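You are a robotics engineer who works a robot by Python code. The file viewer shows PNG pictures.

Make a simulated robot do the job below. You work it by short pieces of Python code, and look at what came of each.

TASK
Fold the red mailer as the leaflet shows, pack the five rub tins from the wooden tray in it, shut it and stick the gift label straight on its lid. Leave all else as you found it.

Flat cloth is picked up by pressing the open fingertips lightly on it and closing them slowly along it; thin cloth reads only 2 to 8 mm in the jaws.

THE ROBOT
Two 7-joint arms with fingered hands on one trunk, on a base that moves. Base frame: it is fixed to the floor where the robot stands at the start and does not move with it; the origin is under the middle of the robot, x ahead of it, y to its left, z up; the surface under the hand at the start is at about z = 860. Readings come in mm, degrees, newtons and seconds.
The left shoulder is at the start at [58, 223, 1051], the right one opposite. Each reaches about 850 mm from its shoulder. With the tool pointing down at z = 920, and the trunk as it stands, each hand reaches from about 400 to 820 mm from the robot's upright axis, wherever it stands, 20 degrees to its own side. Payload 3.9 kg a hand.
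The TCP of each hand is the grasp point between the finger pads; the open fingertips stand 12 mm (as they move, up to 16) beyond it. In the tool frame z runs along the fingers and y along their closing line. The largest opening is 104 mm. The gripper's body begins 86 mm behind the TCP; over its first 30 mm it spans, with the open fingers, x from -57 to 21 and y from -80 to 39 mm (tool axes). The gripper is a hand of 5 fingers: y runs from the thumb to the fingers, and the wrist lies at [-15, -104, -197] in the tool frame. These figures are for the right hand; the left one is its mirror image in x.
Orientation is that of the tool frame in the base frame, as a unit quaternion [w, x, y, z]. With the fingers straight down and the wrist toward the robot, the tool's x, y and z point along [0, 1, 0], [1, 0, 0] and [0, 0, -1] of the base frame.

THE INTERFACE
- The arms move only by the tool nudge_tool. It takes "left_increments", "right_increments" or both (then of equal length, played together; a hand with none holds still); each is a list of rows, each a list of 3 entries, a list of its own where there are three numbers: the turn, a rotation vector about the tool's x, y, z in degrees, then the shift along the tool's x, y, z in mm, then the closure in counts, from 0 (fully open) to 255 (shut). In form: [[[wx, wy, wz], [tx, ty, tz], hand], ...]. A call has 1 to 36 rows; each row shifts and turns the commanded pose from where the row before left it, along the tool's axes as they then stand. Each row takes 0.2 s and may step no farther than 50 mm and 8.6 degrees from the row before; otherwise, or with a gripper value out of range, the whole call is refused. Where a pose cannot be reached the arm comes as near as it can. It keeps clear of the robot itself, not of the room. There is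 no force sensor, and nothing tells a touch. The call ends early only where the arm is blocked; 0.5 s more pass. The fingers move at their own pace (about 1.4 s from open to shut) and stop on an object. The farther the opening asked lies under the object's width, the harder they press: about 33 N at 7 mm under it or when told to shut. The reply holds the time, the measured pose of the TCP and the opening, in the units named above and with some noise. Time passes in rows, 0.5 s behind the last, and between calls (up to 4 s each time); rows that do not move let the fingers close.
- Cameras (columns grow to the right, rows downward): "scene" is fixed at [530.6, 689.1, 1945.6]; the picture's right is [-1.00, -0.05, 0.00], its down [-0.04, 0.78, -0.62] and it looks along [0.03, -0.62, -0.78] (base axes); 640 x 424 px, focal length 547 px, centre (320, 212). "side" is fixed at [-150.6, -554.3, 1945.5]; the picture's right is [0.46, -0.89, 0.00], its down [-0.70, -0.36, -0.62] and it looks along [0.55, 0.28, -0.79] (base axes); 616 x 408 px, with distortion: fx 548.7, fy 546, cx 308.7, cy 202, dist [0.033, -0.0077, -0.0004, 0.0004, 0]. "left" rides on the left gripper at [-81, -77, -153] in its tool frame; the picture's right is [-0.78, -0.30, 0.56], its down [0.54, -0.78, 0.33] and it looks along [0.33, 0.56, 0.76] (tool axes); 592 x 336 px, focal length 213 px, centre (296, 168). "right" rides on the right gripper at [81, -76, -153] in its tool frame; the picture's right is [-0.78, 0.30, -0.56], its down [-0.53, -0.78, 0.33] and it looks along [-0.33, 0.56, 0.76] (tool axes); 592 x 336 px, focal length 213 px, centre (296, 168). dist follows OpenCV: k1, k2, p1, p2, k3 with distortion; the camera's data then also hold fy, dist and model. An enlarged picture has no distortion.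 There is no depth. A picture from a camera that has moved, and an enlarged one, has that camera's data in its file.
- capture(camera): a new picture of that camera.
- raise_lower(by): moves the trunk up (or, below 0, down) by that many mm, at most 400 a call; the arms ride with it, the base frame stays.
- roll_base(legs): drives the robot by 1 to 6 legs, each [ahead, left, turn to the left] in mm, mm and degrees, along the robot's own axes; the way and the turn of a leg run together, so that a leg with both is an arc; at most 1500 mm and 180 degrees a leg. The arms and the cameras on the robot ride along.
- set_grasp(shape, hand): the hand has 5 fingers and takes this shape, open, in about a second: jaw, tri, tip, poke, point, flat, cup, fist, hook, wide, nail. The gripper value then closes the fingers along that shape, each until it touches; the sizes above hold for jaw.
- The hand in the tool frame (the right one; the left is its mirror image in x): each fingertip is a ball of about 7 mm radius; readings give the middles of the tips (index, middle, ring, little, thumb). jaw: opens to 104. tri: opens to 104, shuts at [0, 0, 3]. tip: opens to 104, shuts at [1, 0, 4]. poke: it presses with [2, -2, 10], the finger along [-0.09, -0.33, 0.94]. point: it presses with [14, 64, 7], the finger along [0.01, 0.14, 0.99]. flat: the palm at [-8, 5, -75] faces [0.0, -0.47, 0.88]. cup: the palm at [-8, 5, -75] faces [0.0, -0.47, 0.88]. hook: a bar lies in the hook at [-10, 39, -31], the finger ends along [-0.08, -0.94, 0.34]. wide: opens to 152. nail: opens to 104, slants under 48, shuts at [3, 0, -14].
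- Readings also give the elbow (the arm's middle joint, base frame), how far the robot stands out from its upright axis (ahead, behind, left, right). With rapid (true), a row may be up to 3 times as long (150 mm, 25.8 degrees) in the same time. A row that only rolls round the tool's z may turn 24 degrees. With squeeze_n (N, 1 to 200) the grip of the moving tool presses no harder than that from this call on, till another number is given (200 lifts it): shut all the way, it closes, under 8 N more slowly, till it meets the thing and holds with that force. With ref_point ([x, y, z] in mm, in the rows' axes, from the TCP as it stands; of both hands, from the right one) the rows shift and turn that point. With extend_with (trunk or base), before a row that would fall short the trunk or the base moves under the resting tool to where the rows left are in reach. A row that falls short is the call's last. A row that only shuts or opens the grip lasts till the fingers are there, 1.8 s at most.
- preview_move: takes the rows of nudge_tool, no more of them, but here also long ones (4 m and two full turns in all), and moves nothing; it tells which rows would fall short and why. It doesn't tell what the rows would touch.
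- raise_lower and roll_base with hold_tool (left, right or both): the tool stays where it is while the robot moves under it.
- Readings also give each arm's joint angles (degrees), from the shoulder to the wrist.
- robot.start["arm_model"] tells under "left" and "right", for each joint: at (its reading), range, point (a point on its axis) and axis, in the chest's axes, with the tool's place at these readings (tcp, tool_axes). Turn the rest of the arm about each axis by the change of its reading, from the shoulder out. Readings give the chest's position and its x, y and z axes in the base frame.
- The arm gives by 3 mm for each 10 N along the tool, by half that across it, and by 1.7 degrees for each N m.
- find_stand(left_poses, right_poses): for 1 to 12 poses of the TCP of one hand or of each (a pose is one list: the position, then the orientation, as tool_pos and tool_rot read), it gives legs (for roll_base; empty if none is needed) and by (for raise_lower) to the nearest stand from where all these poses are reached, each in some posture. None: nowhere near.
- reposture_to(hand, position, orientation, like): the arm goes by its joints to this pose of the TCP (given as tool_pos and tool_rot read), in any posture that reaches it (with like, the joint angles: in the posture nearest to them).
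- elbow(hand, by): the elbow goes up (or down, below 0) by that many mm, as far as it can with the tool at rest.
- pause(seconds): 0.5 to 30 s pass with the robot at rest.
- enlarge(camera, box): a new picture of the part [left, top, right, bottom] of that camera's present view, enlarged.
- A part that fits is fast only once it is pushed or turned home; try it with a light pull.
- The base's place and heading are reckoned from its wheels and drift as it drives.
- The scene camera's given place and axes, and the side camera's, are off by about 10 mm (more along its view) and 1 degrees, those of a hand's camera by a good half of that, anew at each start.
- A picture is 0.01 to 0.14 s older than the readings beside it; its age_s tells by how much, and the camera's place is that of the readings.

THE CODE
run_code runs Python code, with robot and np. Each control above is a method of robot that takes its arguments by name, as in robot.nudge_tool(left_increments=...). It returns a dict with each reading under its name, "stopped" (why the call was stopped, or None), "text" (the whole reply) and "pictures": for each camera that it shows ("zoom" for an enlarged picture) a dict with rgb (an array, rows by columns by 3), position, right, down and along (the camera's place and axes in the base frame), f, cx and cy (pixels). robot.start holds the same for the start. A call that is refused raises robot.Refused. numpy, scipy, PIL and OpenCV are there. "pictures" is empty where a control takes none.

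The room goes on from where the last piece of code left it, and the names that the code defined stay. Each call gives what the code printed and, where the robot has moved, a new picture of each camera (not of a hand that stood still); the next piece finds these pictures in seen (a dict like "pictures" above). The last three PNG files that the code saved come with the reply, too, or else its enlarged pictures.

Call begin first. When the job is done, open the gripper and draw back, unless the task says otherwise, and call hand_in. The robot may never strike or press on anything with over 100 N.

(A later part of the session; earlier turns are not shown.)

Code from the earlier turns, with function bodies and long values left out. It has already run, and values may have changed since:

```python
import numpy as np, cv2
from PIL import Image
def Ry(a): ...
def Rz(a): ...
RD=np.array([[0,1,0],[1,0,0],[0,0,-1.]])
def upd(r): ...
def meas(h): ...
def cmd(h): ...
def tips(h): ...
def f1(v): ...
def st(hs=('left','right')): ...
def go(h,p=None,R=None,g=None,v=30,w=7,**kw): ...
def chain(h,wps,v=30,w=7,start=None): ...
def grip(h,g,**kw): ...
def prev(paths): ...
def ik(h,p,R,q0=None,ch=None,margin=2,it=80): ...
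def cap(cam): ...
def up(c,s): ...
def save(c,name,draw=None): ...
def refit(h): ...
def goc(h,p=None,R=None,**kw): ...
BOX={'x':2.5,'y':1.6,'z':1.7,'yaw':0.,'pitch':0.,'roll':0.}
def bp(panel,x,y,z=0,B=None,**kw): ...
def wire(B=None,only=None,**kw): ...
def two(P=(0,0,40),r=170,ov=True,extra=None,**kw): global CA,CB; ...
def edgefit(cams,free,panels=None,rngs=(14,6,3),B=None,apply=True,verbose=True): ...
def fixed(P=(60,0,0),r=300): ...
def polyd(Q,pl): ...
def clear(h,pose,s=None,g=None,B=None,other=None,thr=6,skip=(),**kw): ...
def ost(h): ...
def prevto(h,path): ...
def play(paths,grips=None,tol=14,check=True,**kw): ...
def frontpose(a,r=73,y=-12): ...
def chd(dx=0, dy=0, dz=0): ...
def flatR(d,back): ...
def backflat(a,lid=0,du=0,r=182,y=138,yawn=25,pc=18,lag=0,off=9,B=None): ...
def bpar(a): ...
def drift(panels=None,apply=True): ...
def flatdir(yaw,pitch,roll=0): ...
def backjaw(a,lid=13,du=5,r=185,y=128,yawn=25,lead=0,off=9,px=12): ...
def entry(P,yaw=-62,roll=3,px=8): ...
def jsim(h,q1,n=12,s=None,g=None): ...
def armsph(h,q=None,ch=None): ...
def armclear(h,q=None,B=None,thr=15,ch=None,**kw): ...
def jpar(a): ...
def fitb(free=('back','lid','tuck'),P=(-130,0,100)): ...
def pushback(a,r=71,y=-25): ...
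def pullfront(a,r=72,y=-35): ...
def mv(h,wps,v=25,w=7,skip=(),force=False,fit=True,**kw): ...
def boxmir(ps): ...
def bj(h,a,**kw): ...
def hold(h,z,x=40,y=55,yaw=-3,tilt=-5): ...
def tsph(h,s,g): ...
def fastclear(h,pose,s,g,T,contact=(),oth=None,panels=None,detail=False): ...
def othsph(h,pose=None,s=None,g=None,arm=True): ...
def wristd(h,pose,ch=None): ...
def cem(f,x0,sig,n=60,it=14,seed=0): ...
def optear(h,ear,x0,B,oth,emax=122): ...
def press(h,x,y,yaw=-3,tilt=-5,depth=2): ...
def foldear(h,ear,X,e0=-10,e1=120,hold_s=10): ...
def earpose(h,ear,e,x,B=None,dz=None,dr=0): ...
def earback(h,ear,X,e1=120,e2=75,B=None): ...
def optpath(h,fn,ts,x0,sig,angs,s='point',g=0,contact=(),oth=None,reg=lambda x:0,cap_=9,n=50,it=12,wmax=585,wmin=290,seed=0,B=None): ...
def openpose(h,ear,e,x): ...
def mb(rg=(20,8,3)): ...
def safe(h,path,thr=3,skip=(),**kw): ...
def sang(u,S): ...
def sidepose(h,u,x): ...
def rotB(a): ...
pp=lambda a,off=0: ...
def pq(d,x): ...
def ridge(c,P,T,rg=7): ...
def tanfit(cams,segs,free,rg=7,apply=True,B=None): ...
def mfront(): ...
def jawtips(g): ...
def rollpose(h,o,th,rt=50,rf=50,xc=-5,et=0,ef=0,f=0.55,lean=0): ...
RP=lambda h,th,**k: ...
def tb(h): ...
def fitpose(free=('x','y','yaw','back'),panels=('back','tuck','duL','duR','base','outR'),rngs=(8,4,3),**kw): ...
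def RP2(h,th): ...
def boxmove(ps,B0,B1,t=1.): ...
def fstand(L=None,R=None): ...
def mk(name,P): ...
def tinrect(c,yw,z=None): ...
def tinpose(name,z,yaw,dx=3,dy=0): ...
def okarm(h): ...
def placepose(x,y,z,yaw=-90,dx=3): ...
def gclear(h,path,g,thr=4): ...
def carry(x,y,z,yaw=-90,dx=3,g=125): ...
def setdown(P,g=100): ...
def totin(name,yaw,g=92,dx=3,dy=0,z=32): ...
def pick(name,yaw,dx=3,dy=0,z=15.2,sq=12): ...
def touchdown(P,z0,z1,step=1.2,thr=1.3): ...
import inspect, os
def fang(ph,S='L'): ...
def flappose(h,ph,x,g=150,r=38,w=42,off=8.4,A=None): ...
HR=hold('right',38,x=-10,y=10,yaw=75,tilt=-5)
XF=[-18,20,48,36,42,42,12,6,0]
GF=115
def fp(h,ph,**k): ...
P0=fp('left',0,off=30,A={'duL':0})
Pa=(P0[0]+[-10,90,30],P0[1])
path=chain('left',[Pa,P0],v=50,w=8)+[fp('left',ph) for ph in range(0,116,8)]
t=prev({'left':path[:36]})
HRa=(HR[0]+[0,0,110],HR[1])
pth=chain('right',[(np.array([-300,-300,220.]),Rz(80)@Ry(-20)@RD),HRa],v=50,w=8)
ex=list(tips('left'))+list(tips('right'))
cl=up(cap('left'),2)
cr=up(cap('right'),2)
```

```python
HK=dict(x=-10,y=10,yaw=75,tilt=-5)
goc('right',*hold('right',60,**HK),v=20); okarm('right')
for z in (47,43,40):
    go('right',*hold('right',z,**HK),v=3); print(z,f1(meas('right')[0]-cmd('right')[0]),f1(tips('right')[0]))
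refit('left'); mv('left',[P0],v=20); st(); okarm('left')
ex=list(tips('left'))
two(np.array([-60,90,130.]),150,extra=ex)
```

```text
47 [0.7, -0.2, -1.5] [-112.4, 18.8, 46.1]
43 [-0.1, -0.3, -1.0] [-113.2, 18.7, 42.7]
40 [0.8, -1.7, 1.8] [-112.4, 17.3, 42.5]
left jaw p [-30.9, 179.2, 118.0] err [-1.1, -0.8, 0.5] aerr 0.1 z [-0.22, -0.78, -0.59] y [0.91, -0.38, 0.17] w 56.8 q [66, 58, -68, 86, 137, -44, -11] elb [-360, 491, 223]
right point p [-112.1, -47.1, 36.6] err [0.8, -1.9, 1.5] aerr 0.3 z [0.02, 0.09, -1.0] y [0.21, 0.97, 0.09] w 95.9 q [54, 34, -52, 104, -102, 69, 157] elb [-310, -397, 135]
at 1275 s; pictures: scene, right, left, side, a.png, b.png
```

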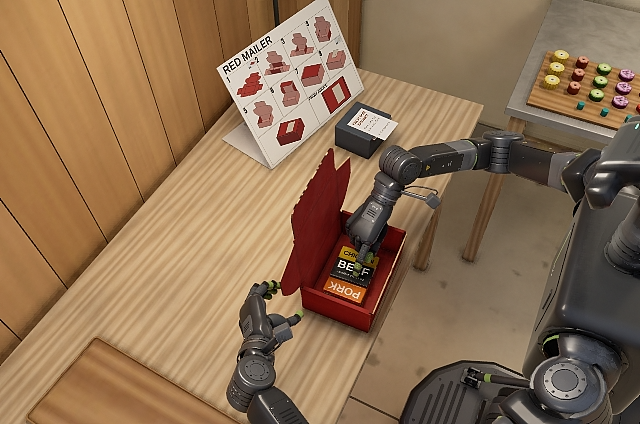

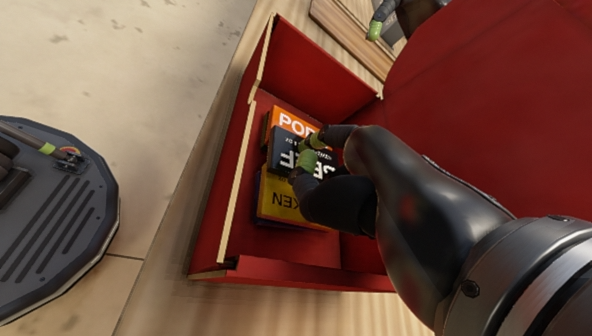

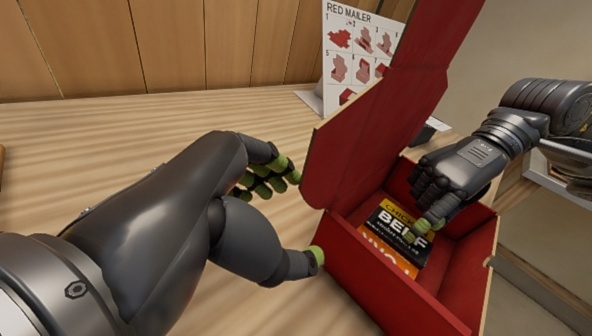

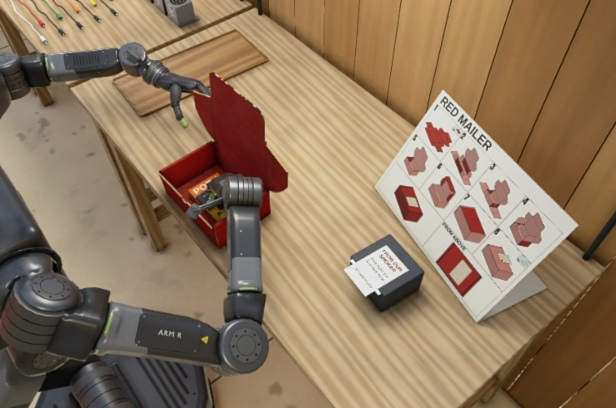

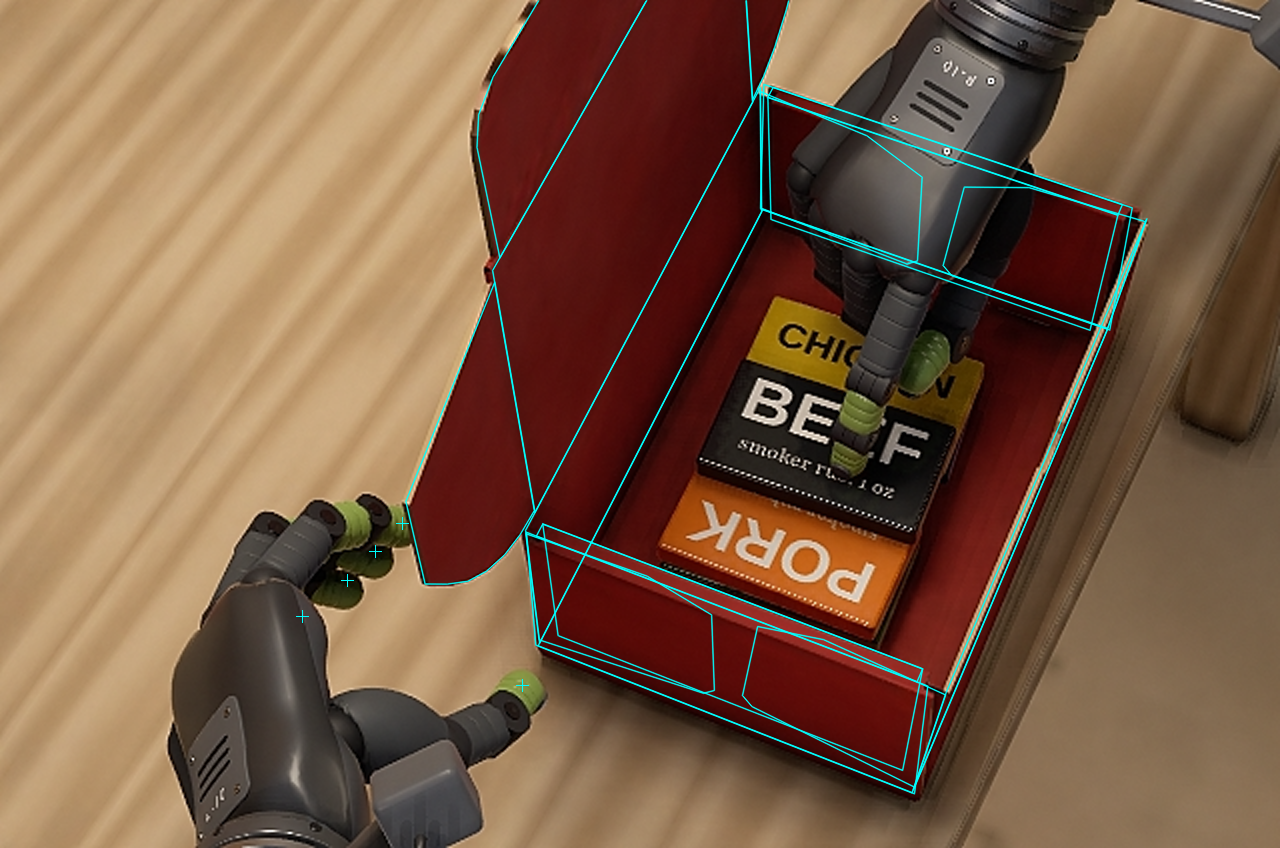

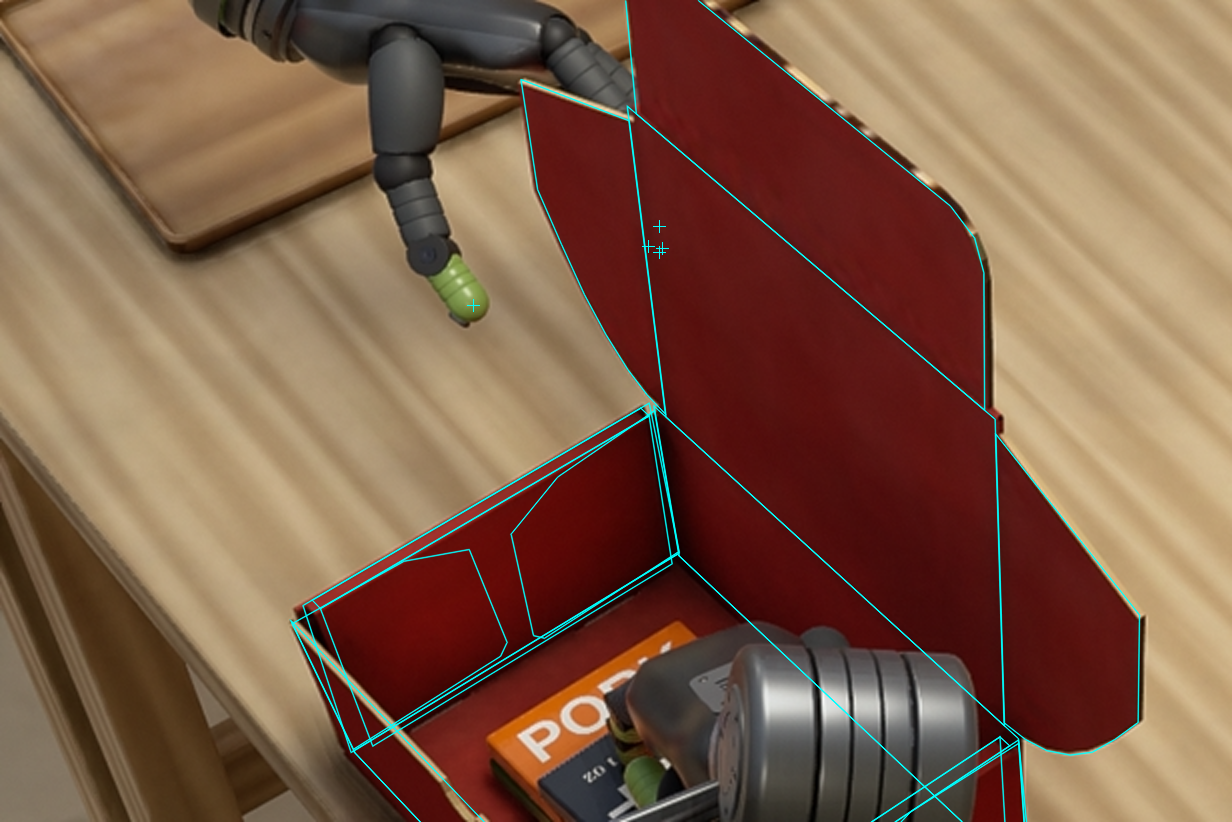

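```python
go('right',*hold('right',36,**HK),v=2); print(f1(meas('right')[0]-cmd('right')[0]))
go('left',*fp('left',0),v=8)
play({'left':[fp('left',ph) for ph in range(3,46,3)]}); st()
cams=fixed(bp('base',40,0,150),230)
edgefit(cams,['back','lid','duL','tuck'],panels=['tuck','duL','duR','lid'],rngs=(14,6,3),B=dict(BOX,**fang(42)))
two(np.array([-60,60,130.]),180,extra=list(tips('left')))
```

```text
[1.2, -1.0, 4.0]
left jaw p [-95.6, 154.0, 120.7] err [1.1, 3.2, -0.5] aerr 0.4 z [0.21, -0.73, -0.65] y [0.98, 0.2, 0.1] w 56.7 q [72, 72, -82, 130, 32, -34, 111] elb [-417, 526, 261]
right point p [-113.6, -45.4, 34.4] err [-0.7, -0.2, 3.3] aerr 0.9 z [0.03, 0.1, -0.99] y [0.22, 0.97, 0.1] w 95.9 q [54, 34, -52, 104, -102, 69, 156] elb [-309, -396, 132]
{'back': 94.44, 'lid': -3.37, 'duL': 39.01, 'tuck': 79.45} n [68, 31] med res 1.17
at 1281 s; pictures: scene, left, side, a.png, b.png
```

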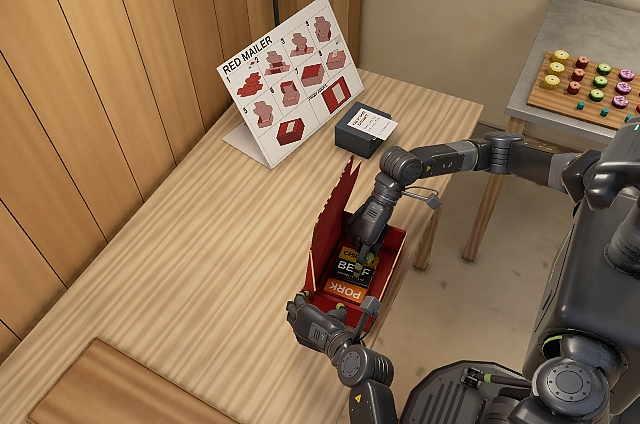

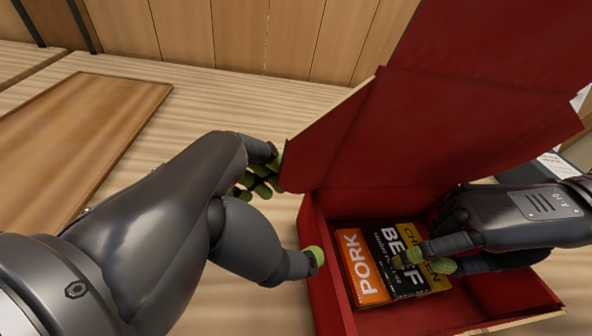

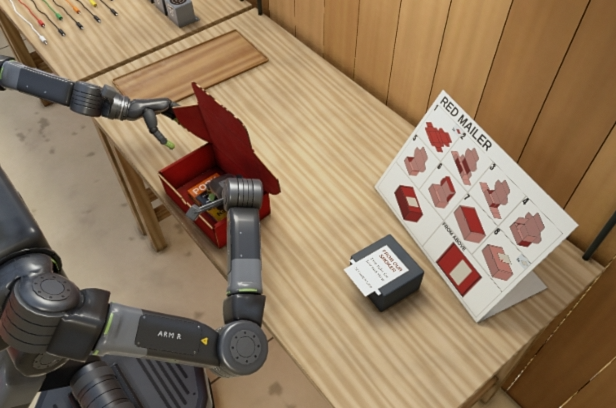

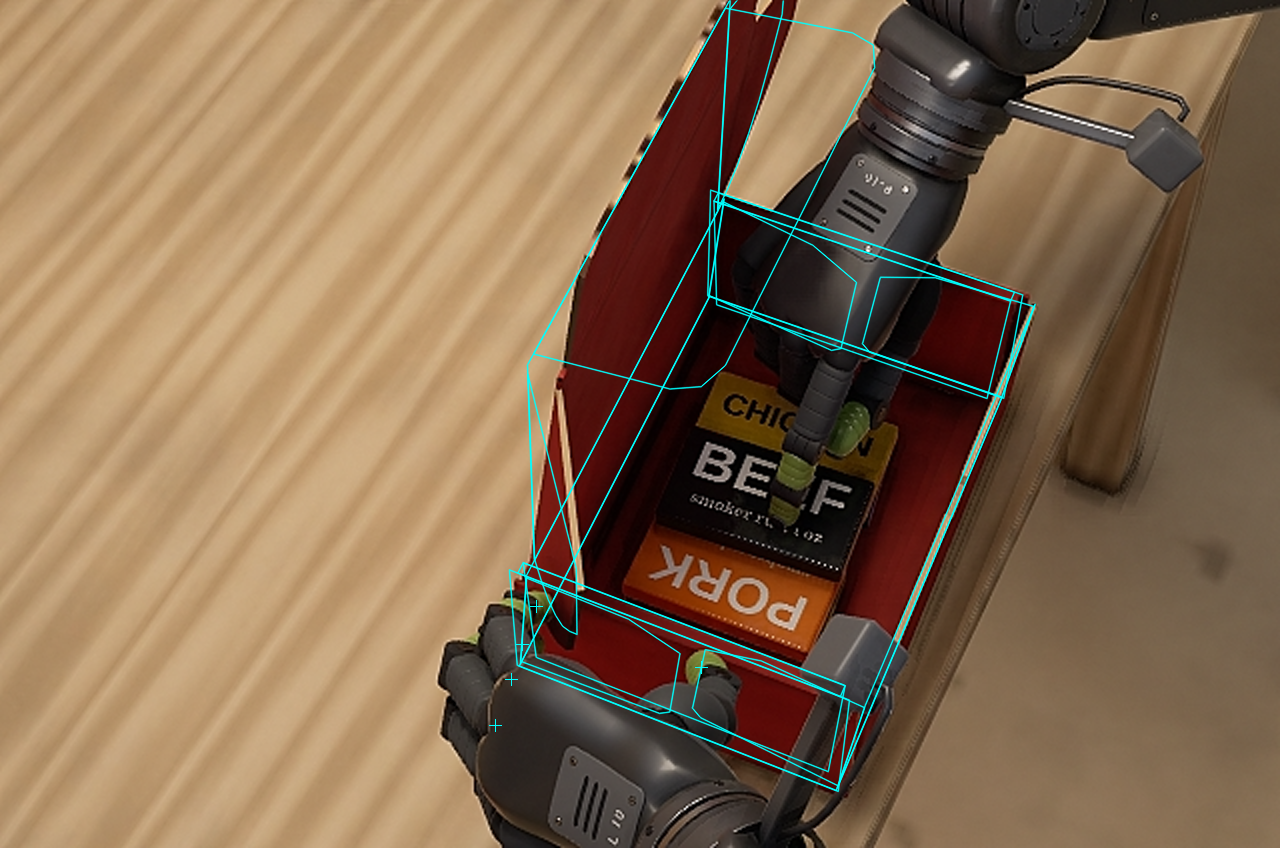

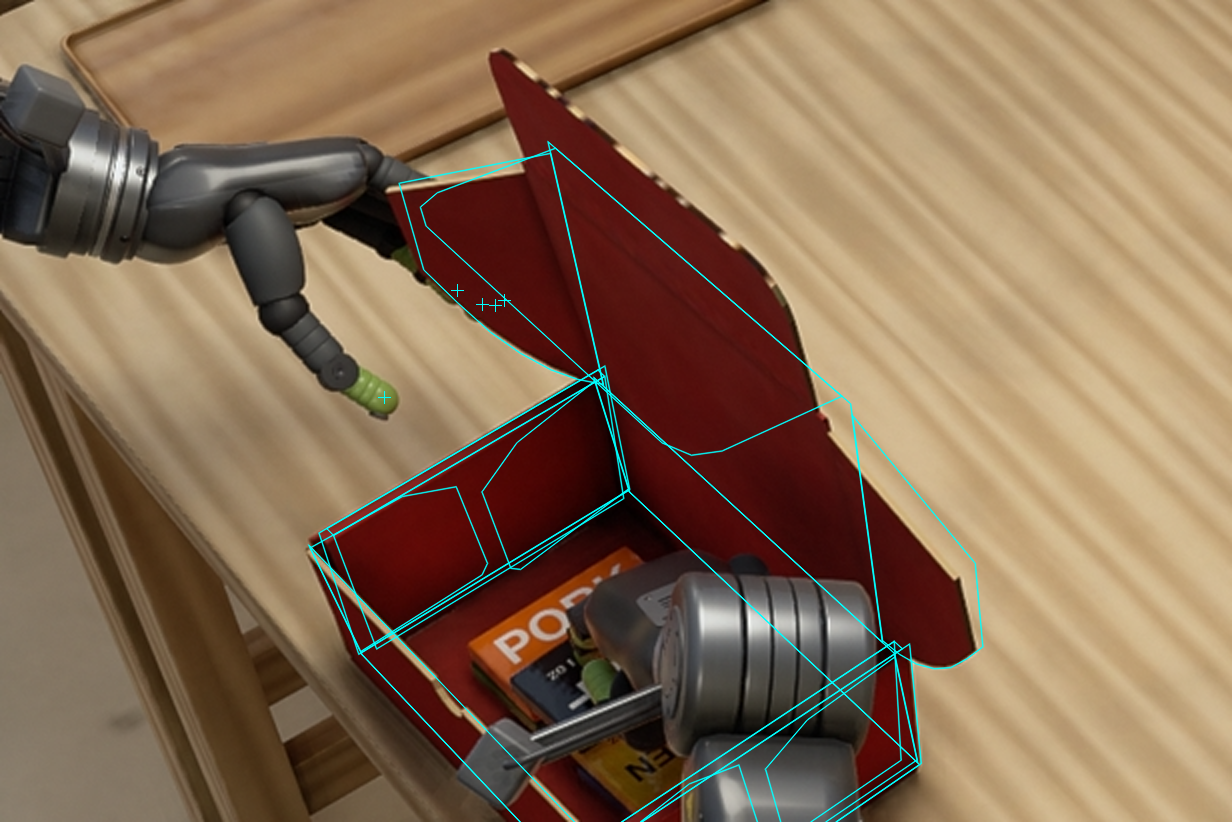

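```python
BOX.update(tuck=-1,back=92,lid=5,duL=32)
edgefit(cams,['back','lid','duL'],panels=['tuck','duL','duR'],rngs=(8,4,3))
save(CA,'a.png',wire()); save(CB,'b.png',wire())
```

```text
{'back': 92.62, 'lid': 4.95, 'duL': 34.76} n [76, 93] med res 0.58
at 1281 s; pictures: a.png, b.png
```

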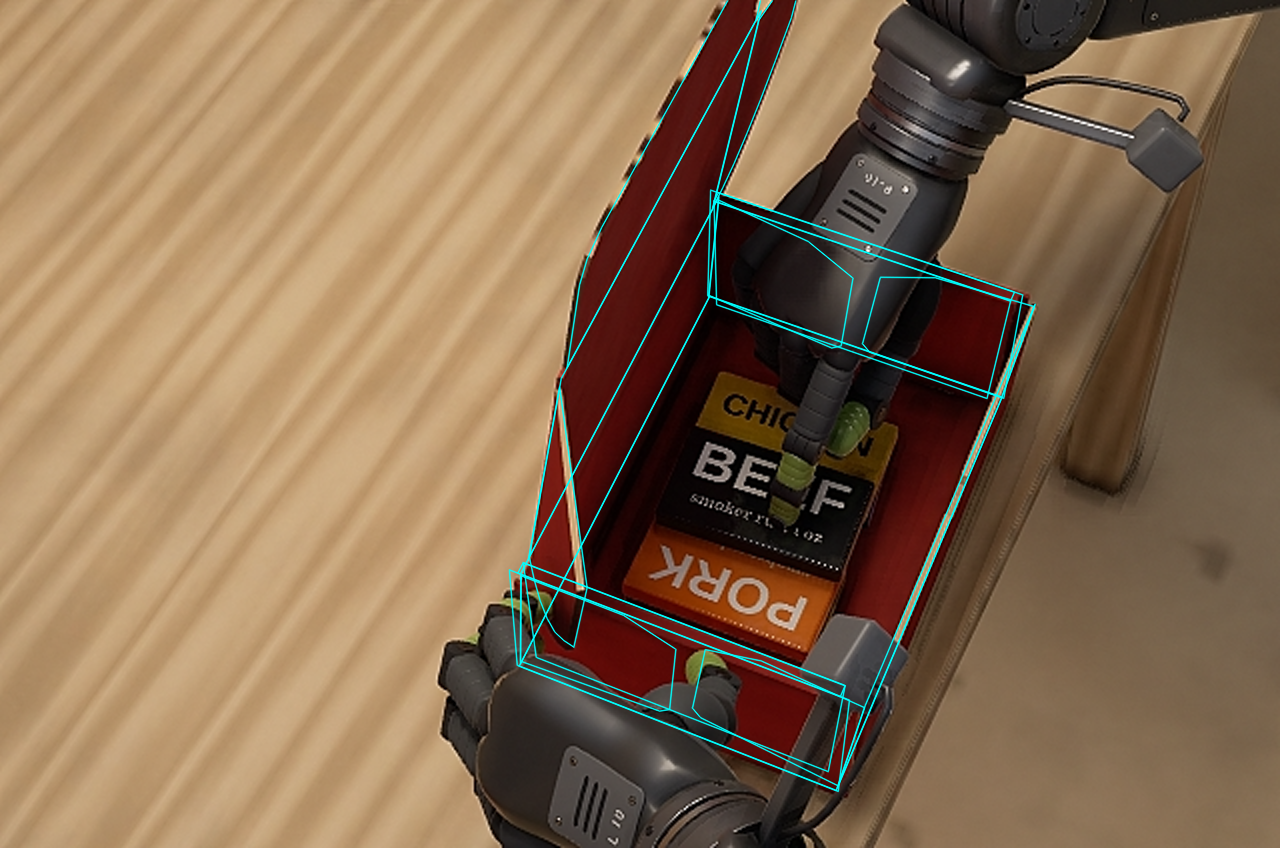

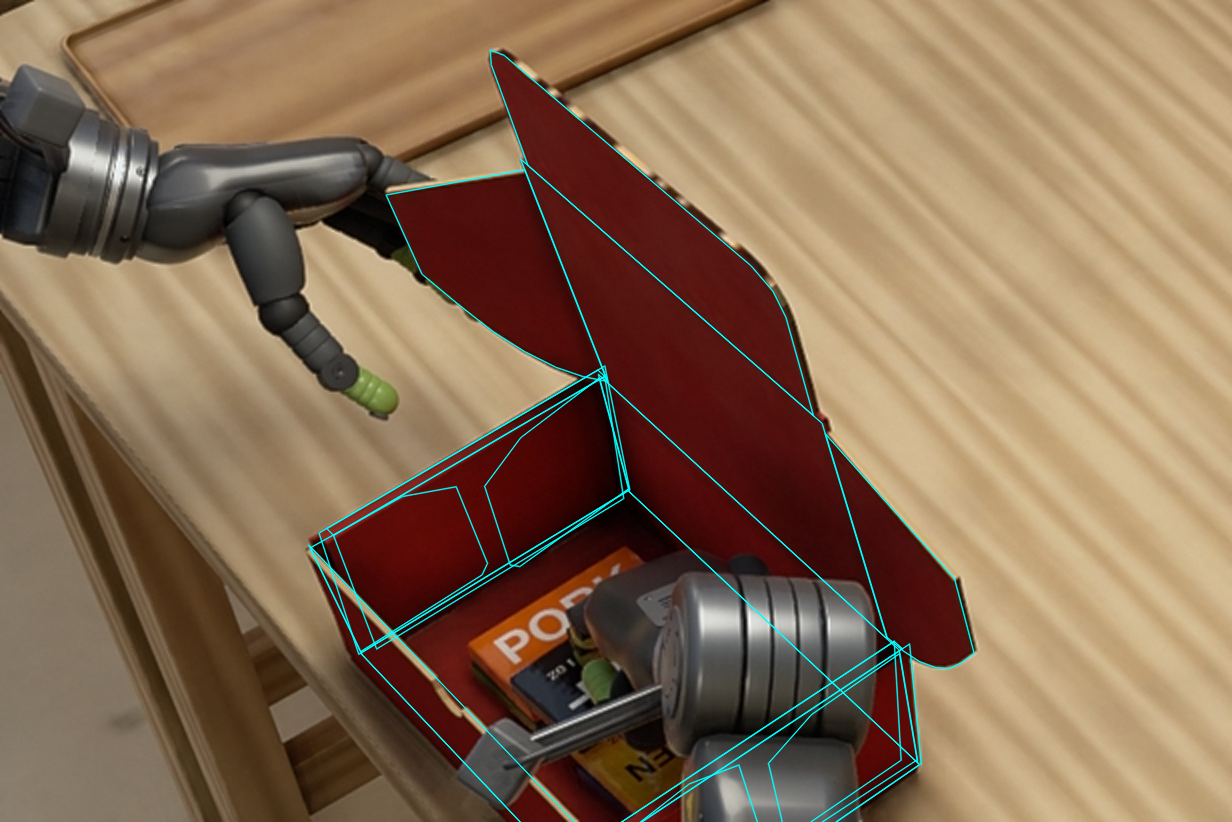

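```python
play({'left':[fp('left',ph) for ph in range(48,88,3)]}); st()
def lidfit(free=('back','lid','duL'),panels=('tuck','duL','duR'),rngs=(10,5,3),**g):
    global cams
    cams=fixed(bp('base',40,0,150),230); BOX.update(g)
    return edgefit(cams,list(free),panels=list(panels),rngs=rngs)
lidfit(back=91.5,lid=3,duL=80)
two(np.array([-60,60,130.]),180,extra=list(tips('left')))
```

```text
left jaw p [-112.3, 109.1, 123.2] err [-1.8, 0.5, 0.5] aerr 0.6 z [0.46, -0.58, -0.67] y [0.81, 0.59, 0.04] w 57.1 q [68, 53, -78, 141, 16, -83, 138] elb [-336, 470, 211]
right point p [-113.9, -45.8, 34.5] err [-0.9, -0.6, 3.4] aerr 0.8 z [0.02, 0.1, -0.99] y [0.21, 0.97, 0.1] w 0.0 q [54, 34, -52, 104, -102, 69, 156] elb [-309, -396, 132]
{'back': 93.1, 'lid': 1.81, 'duL': 81.51} n [82, 89] med res 0.88
at 1284 s; pictures: scene, right, left, side, a.png, b.png
```

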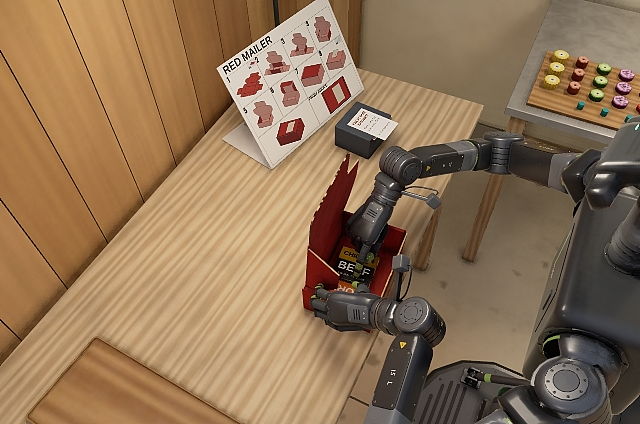

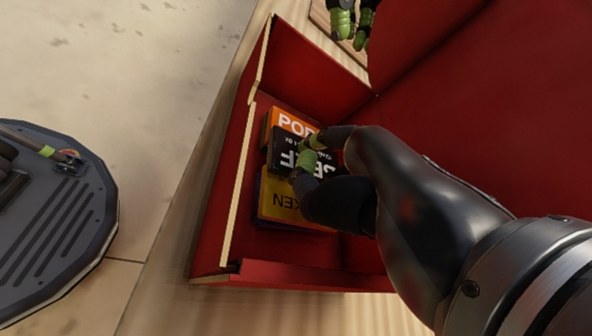

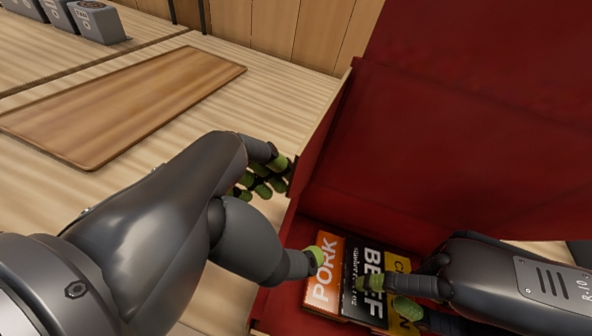

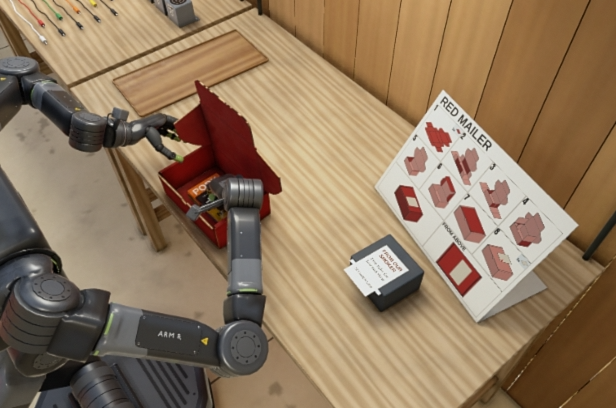

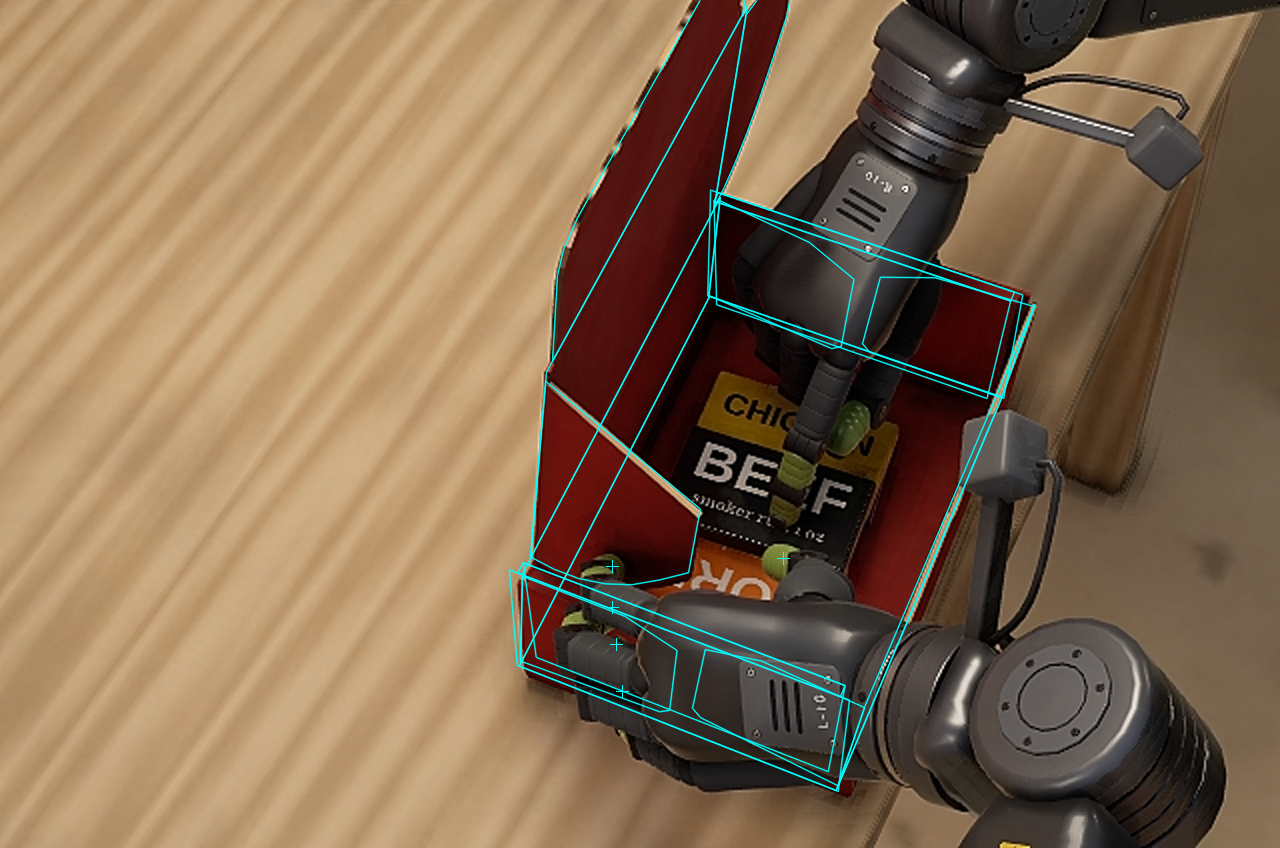

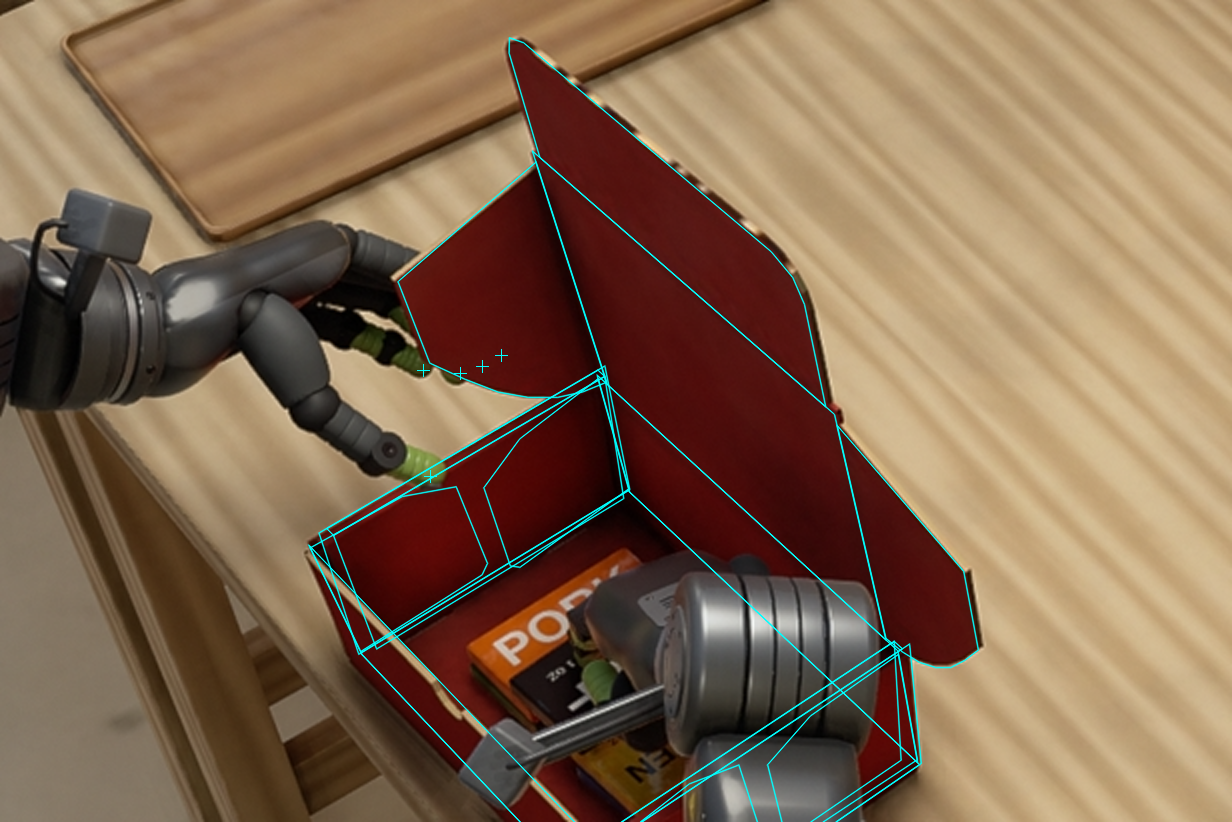

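```python
play({'left':[fp('left',ph) for ph in range(90,118,3)]}); st()
lidfit(duL=112)
two(np.array([-60,60,130.]),180,extra=list(tips('left')))
upd(robot.pause(seconds=6))
play({'left':[fp('left',ph) for ph in range(113,64,-4)]}); st('left')
lidfit(duL=87); save(up(cams[0],2),'c.png',wire())
```

```text
left jaw p [-104.4, 79.5, 126.1] err [-0.5, 2.0, 2.1] aerr 0.9 z [0.59, -0.46, -0.66] y [0.62, 0.78, 0.01] w 57.5 q [68, 35, -78, 136, 13, -108, 148] elb [-273, 390, 182]
right point p [-113.9, -45.9, 34.1] err [-1.0, -0.7, 3.0] aerr 0.9 z [0.02, 0.1, -0.99] y [0.21, 0.97, 0.1] w 96.0 q [54, 34, -52, 104, -102, 69, 156] elb [-308, -395, 135]
{'back': 93.15, 'lid': -0.83, 'duL': 117.37} n [87, 78] med res 0.75 
left jaw p [-107.5, 133.2, 122.3] err [-1.1, 1.7, 0.3] aerr 0.7 z [0.35, -0.66, -0.66] y [0.91, 0.42, 0.07] w 56.9 q [67, 65, -77, 138, 20, -59, 128] elb [-386, 510, 236]
{'back': 93.04, 'lid': -1.4, 'duL': 90.6} n [86, 88] med res 0.79
at 1296 s; pictures: scene, right, left, side, a.png, b.png, c.png
```

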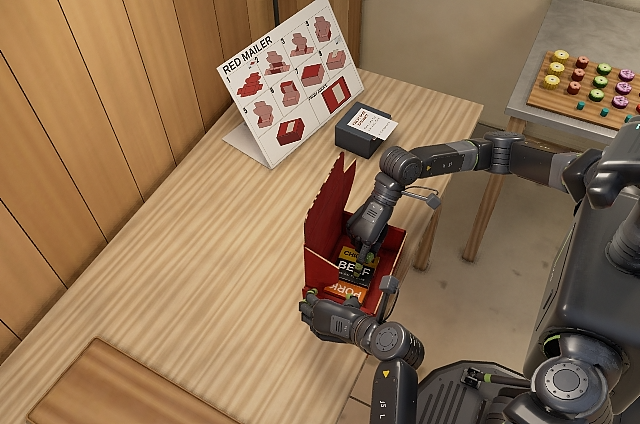

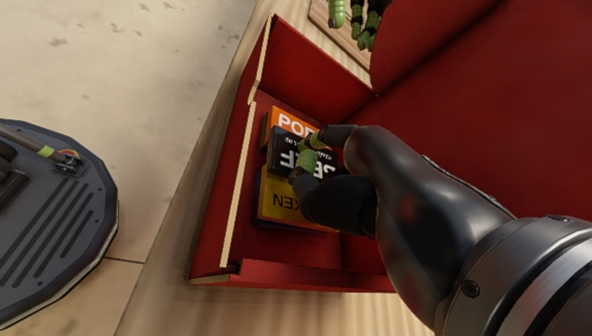

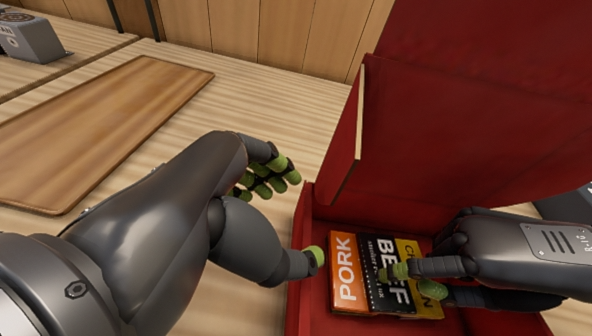

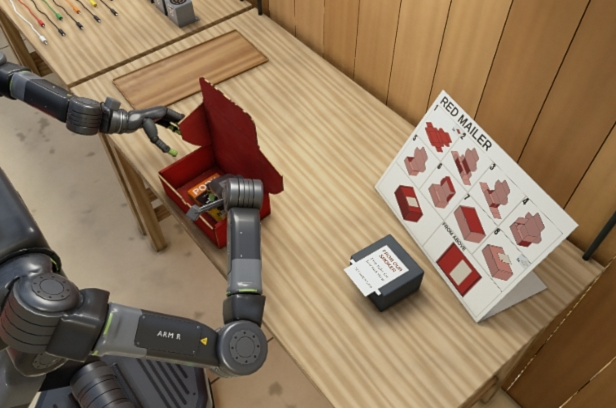

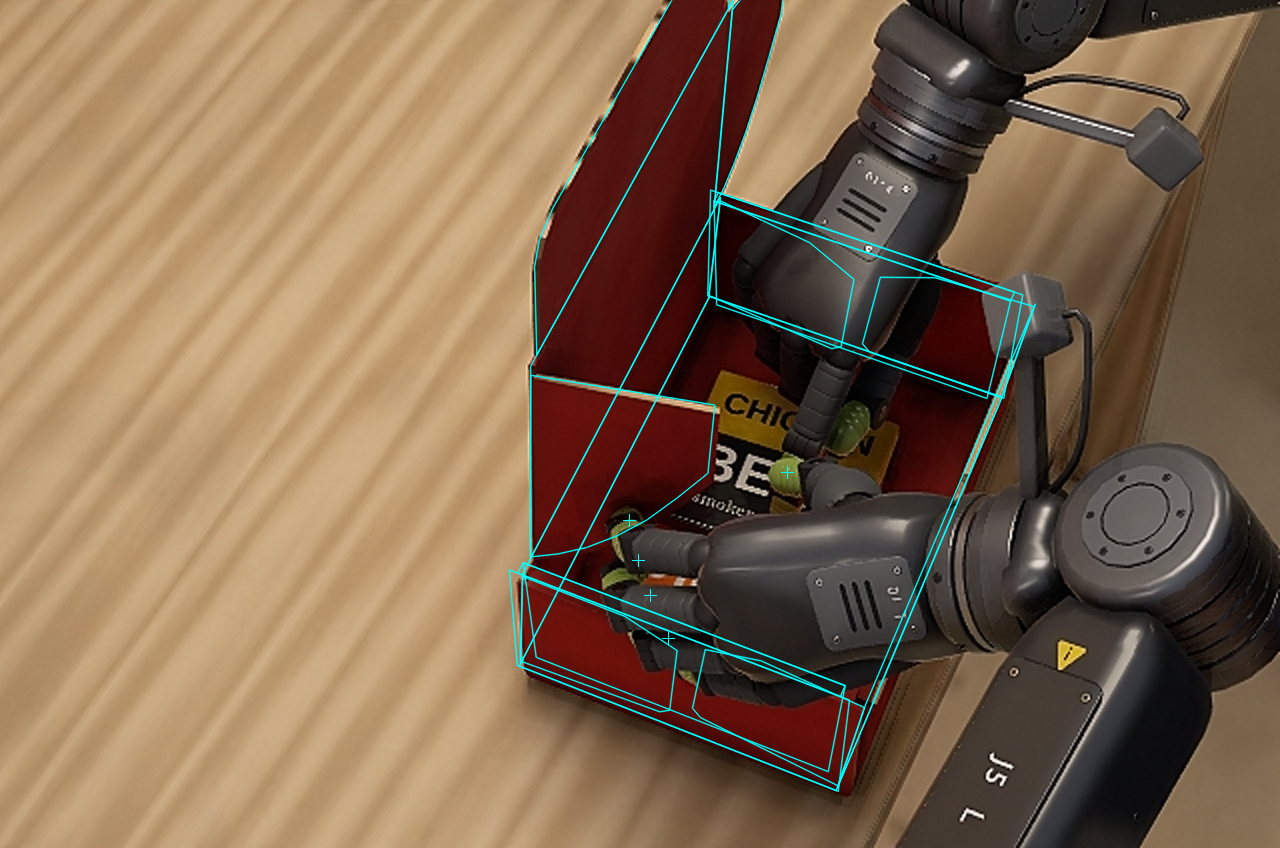

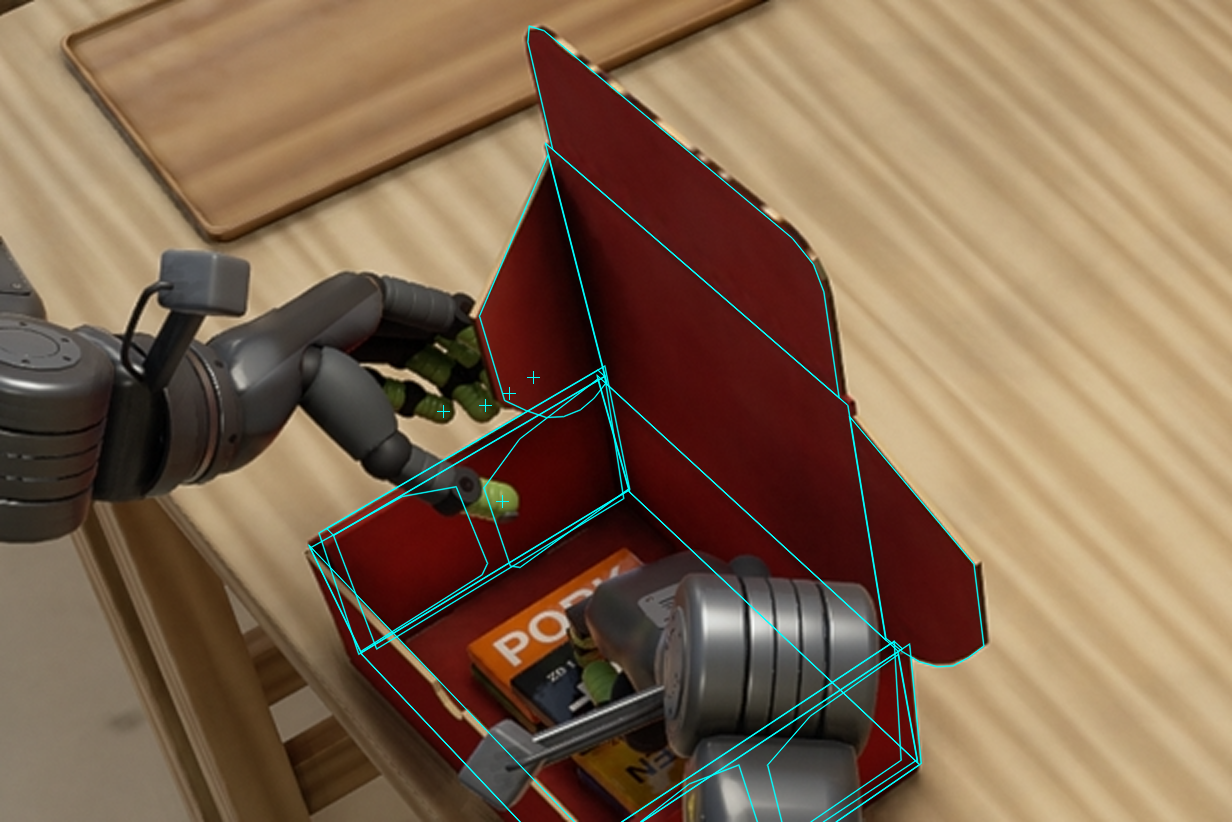

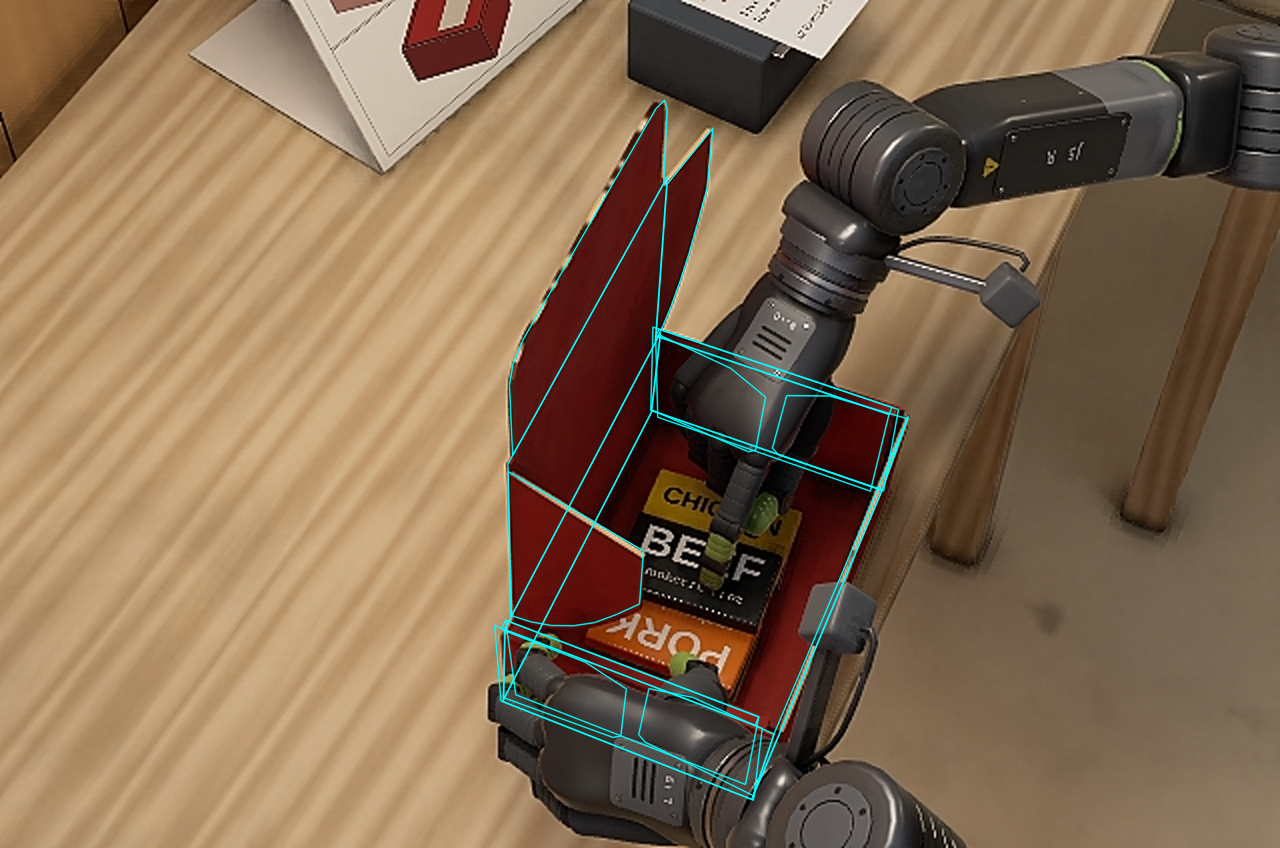

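```python
c=cmd('left'); 
w=[(c[0]+[-50,30,35],c[1]),(np.array([-190,230,190.]),Rz(-30)@Ry(-20)@RD)]
print(safe('left',chain('left',w,v=8,w=4)),prevto('left',chain('left',w,v=25,w=7)))
mv('left',w,v=25); okarm('left')
go('right',*hold('right',50,**HK),v=4); go('right',*hold('right',150,**HK),v=25); okarm('right')
w=[(np.array([-180,-230,200.]),cmd('right')[1])]; mv('right',w,v=30); okarm('right'); st()
fitpose(free=('x','y','yaw','back','lid','duL'),panels=('back','tuck','duL','duR','base','outR','outL')); mfront()
two(np.array([-80,10,130.]),200)
```

```text
{} left hand would fall short: row 2, 3 (row 2: joint 4 at its end (1 is at the shoulder); short by 5.0 mm and 0.0 degrees; the last pose is in reach with the trunk moved by -50.0 mm; with extend_with the robot looks for a place from which the rows are in reach)
Traceback (most recent call last):
  File "code169", line 4, in <module>
    mv('left',w,v=25); okarm('left')
    ~~^^^^^^^^^^^^^^^
  File "code60", line 14, in mv
    play({h:path})
    ~~~~^^^^^^^^^^
RuntimeError: PREVIEW: left hand would fall short: row 2, 3 (row 2: joint 4 at its end (1 is at the shoulder); short by 5.0 mm and 0.0 degrees; the last pose is in reach with the trunk moved by -50.0 mm; with extend_with the robot looks for a place from which the rows are in reach)
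left
at 1296 s; pictures: scene, side
```

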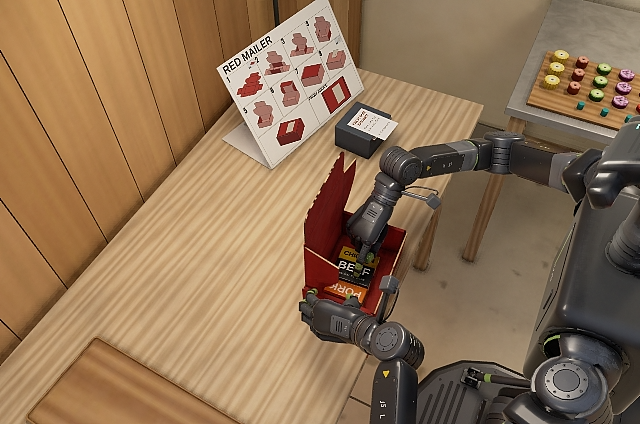

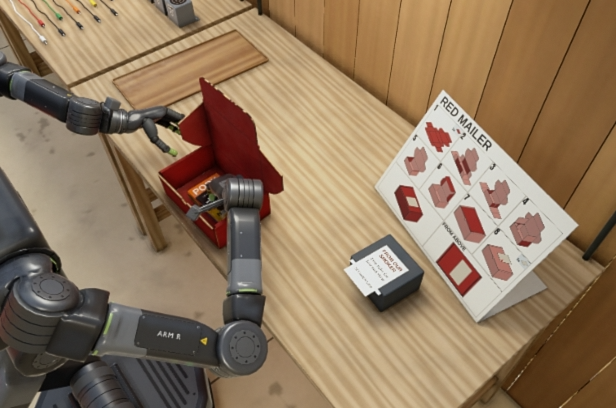

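```python
c=cmd('left'); f45=fp('left',45)
w=[(f45[0]+[-15,10,10],f45[1]),(np.array([-130,240,165.]),Rz(-20)@f45[1]),(np.array([-170,250,190.]),Rz(-60)@Ry(-15)@RD)]
print(safe('left',chain('left',w,v=8,w=4)),prevto('left',chain('left',w,v=25,w=7)))
mv('left',w,v=25); okarm('left')
go('right',*hold('right',50,**HK),v=4); go('right',*hold('right',150,**HK),v=25); okarm('right')
w=[(np.array([-180,-230,200.]),cmd('right')[1])]; mv('right',w,v=30); okarm('right'); st()
fitpose(free=('x','y','yaw','back','lid','duL'),panels=('back','tuck','duL','duR','base','outR','outL')); mfront()
two(np.array([-80,10,130.]),200)
```

```text
{} every row is in reach
left jaw p [-170.1, 248.9, 191.1] err [0.4, -1.0, 0.9] aerr 0.2 z [0.13, -0.22, -0.97] y [0.48, -0.84, 0.26] w 56.9 q [84, 86, -70, 121, 118, -53, -30] elb [-483, 549, 299]
right point p [-179.8, -231.8, 198.7] err [0.2, -1.3, -0.9] aerr 0.2 z [0.02, 0.09, -1.0] y [0.21, 0.97, 0.09] w 96.2 q [58, 63, -30, 114, -70, 86, 151] elb [-391, -509, 227]
{'x': -99.79, 'y': 8.4, 'yaw': 3.24, 'back': 94.99, 'lid': -3.43, 'duL': 87.86} n [145, 111] med res 0.60 
{'front': 82.1} [46, 48] res 0.36
at 1306 s; pictures: scene, right, left, side, a.png, b.png
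```

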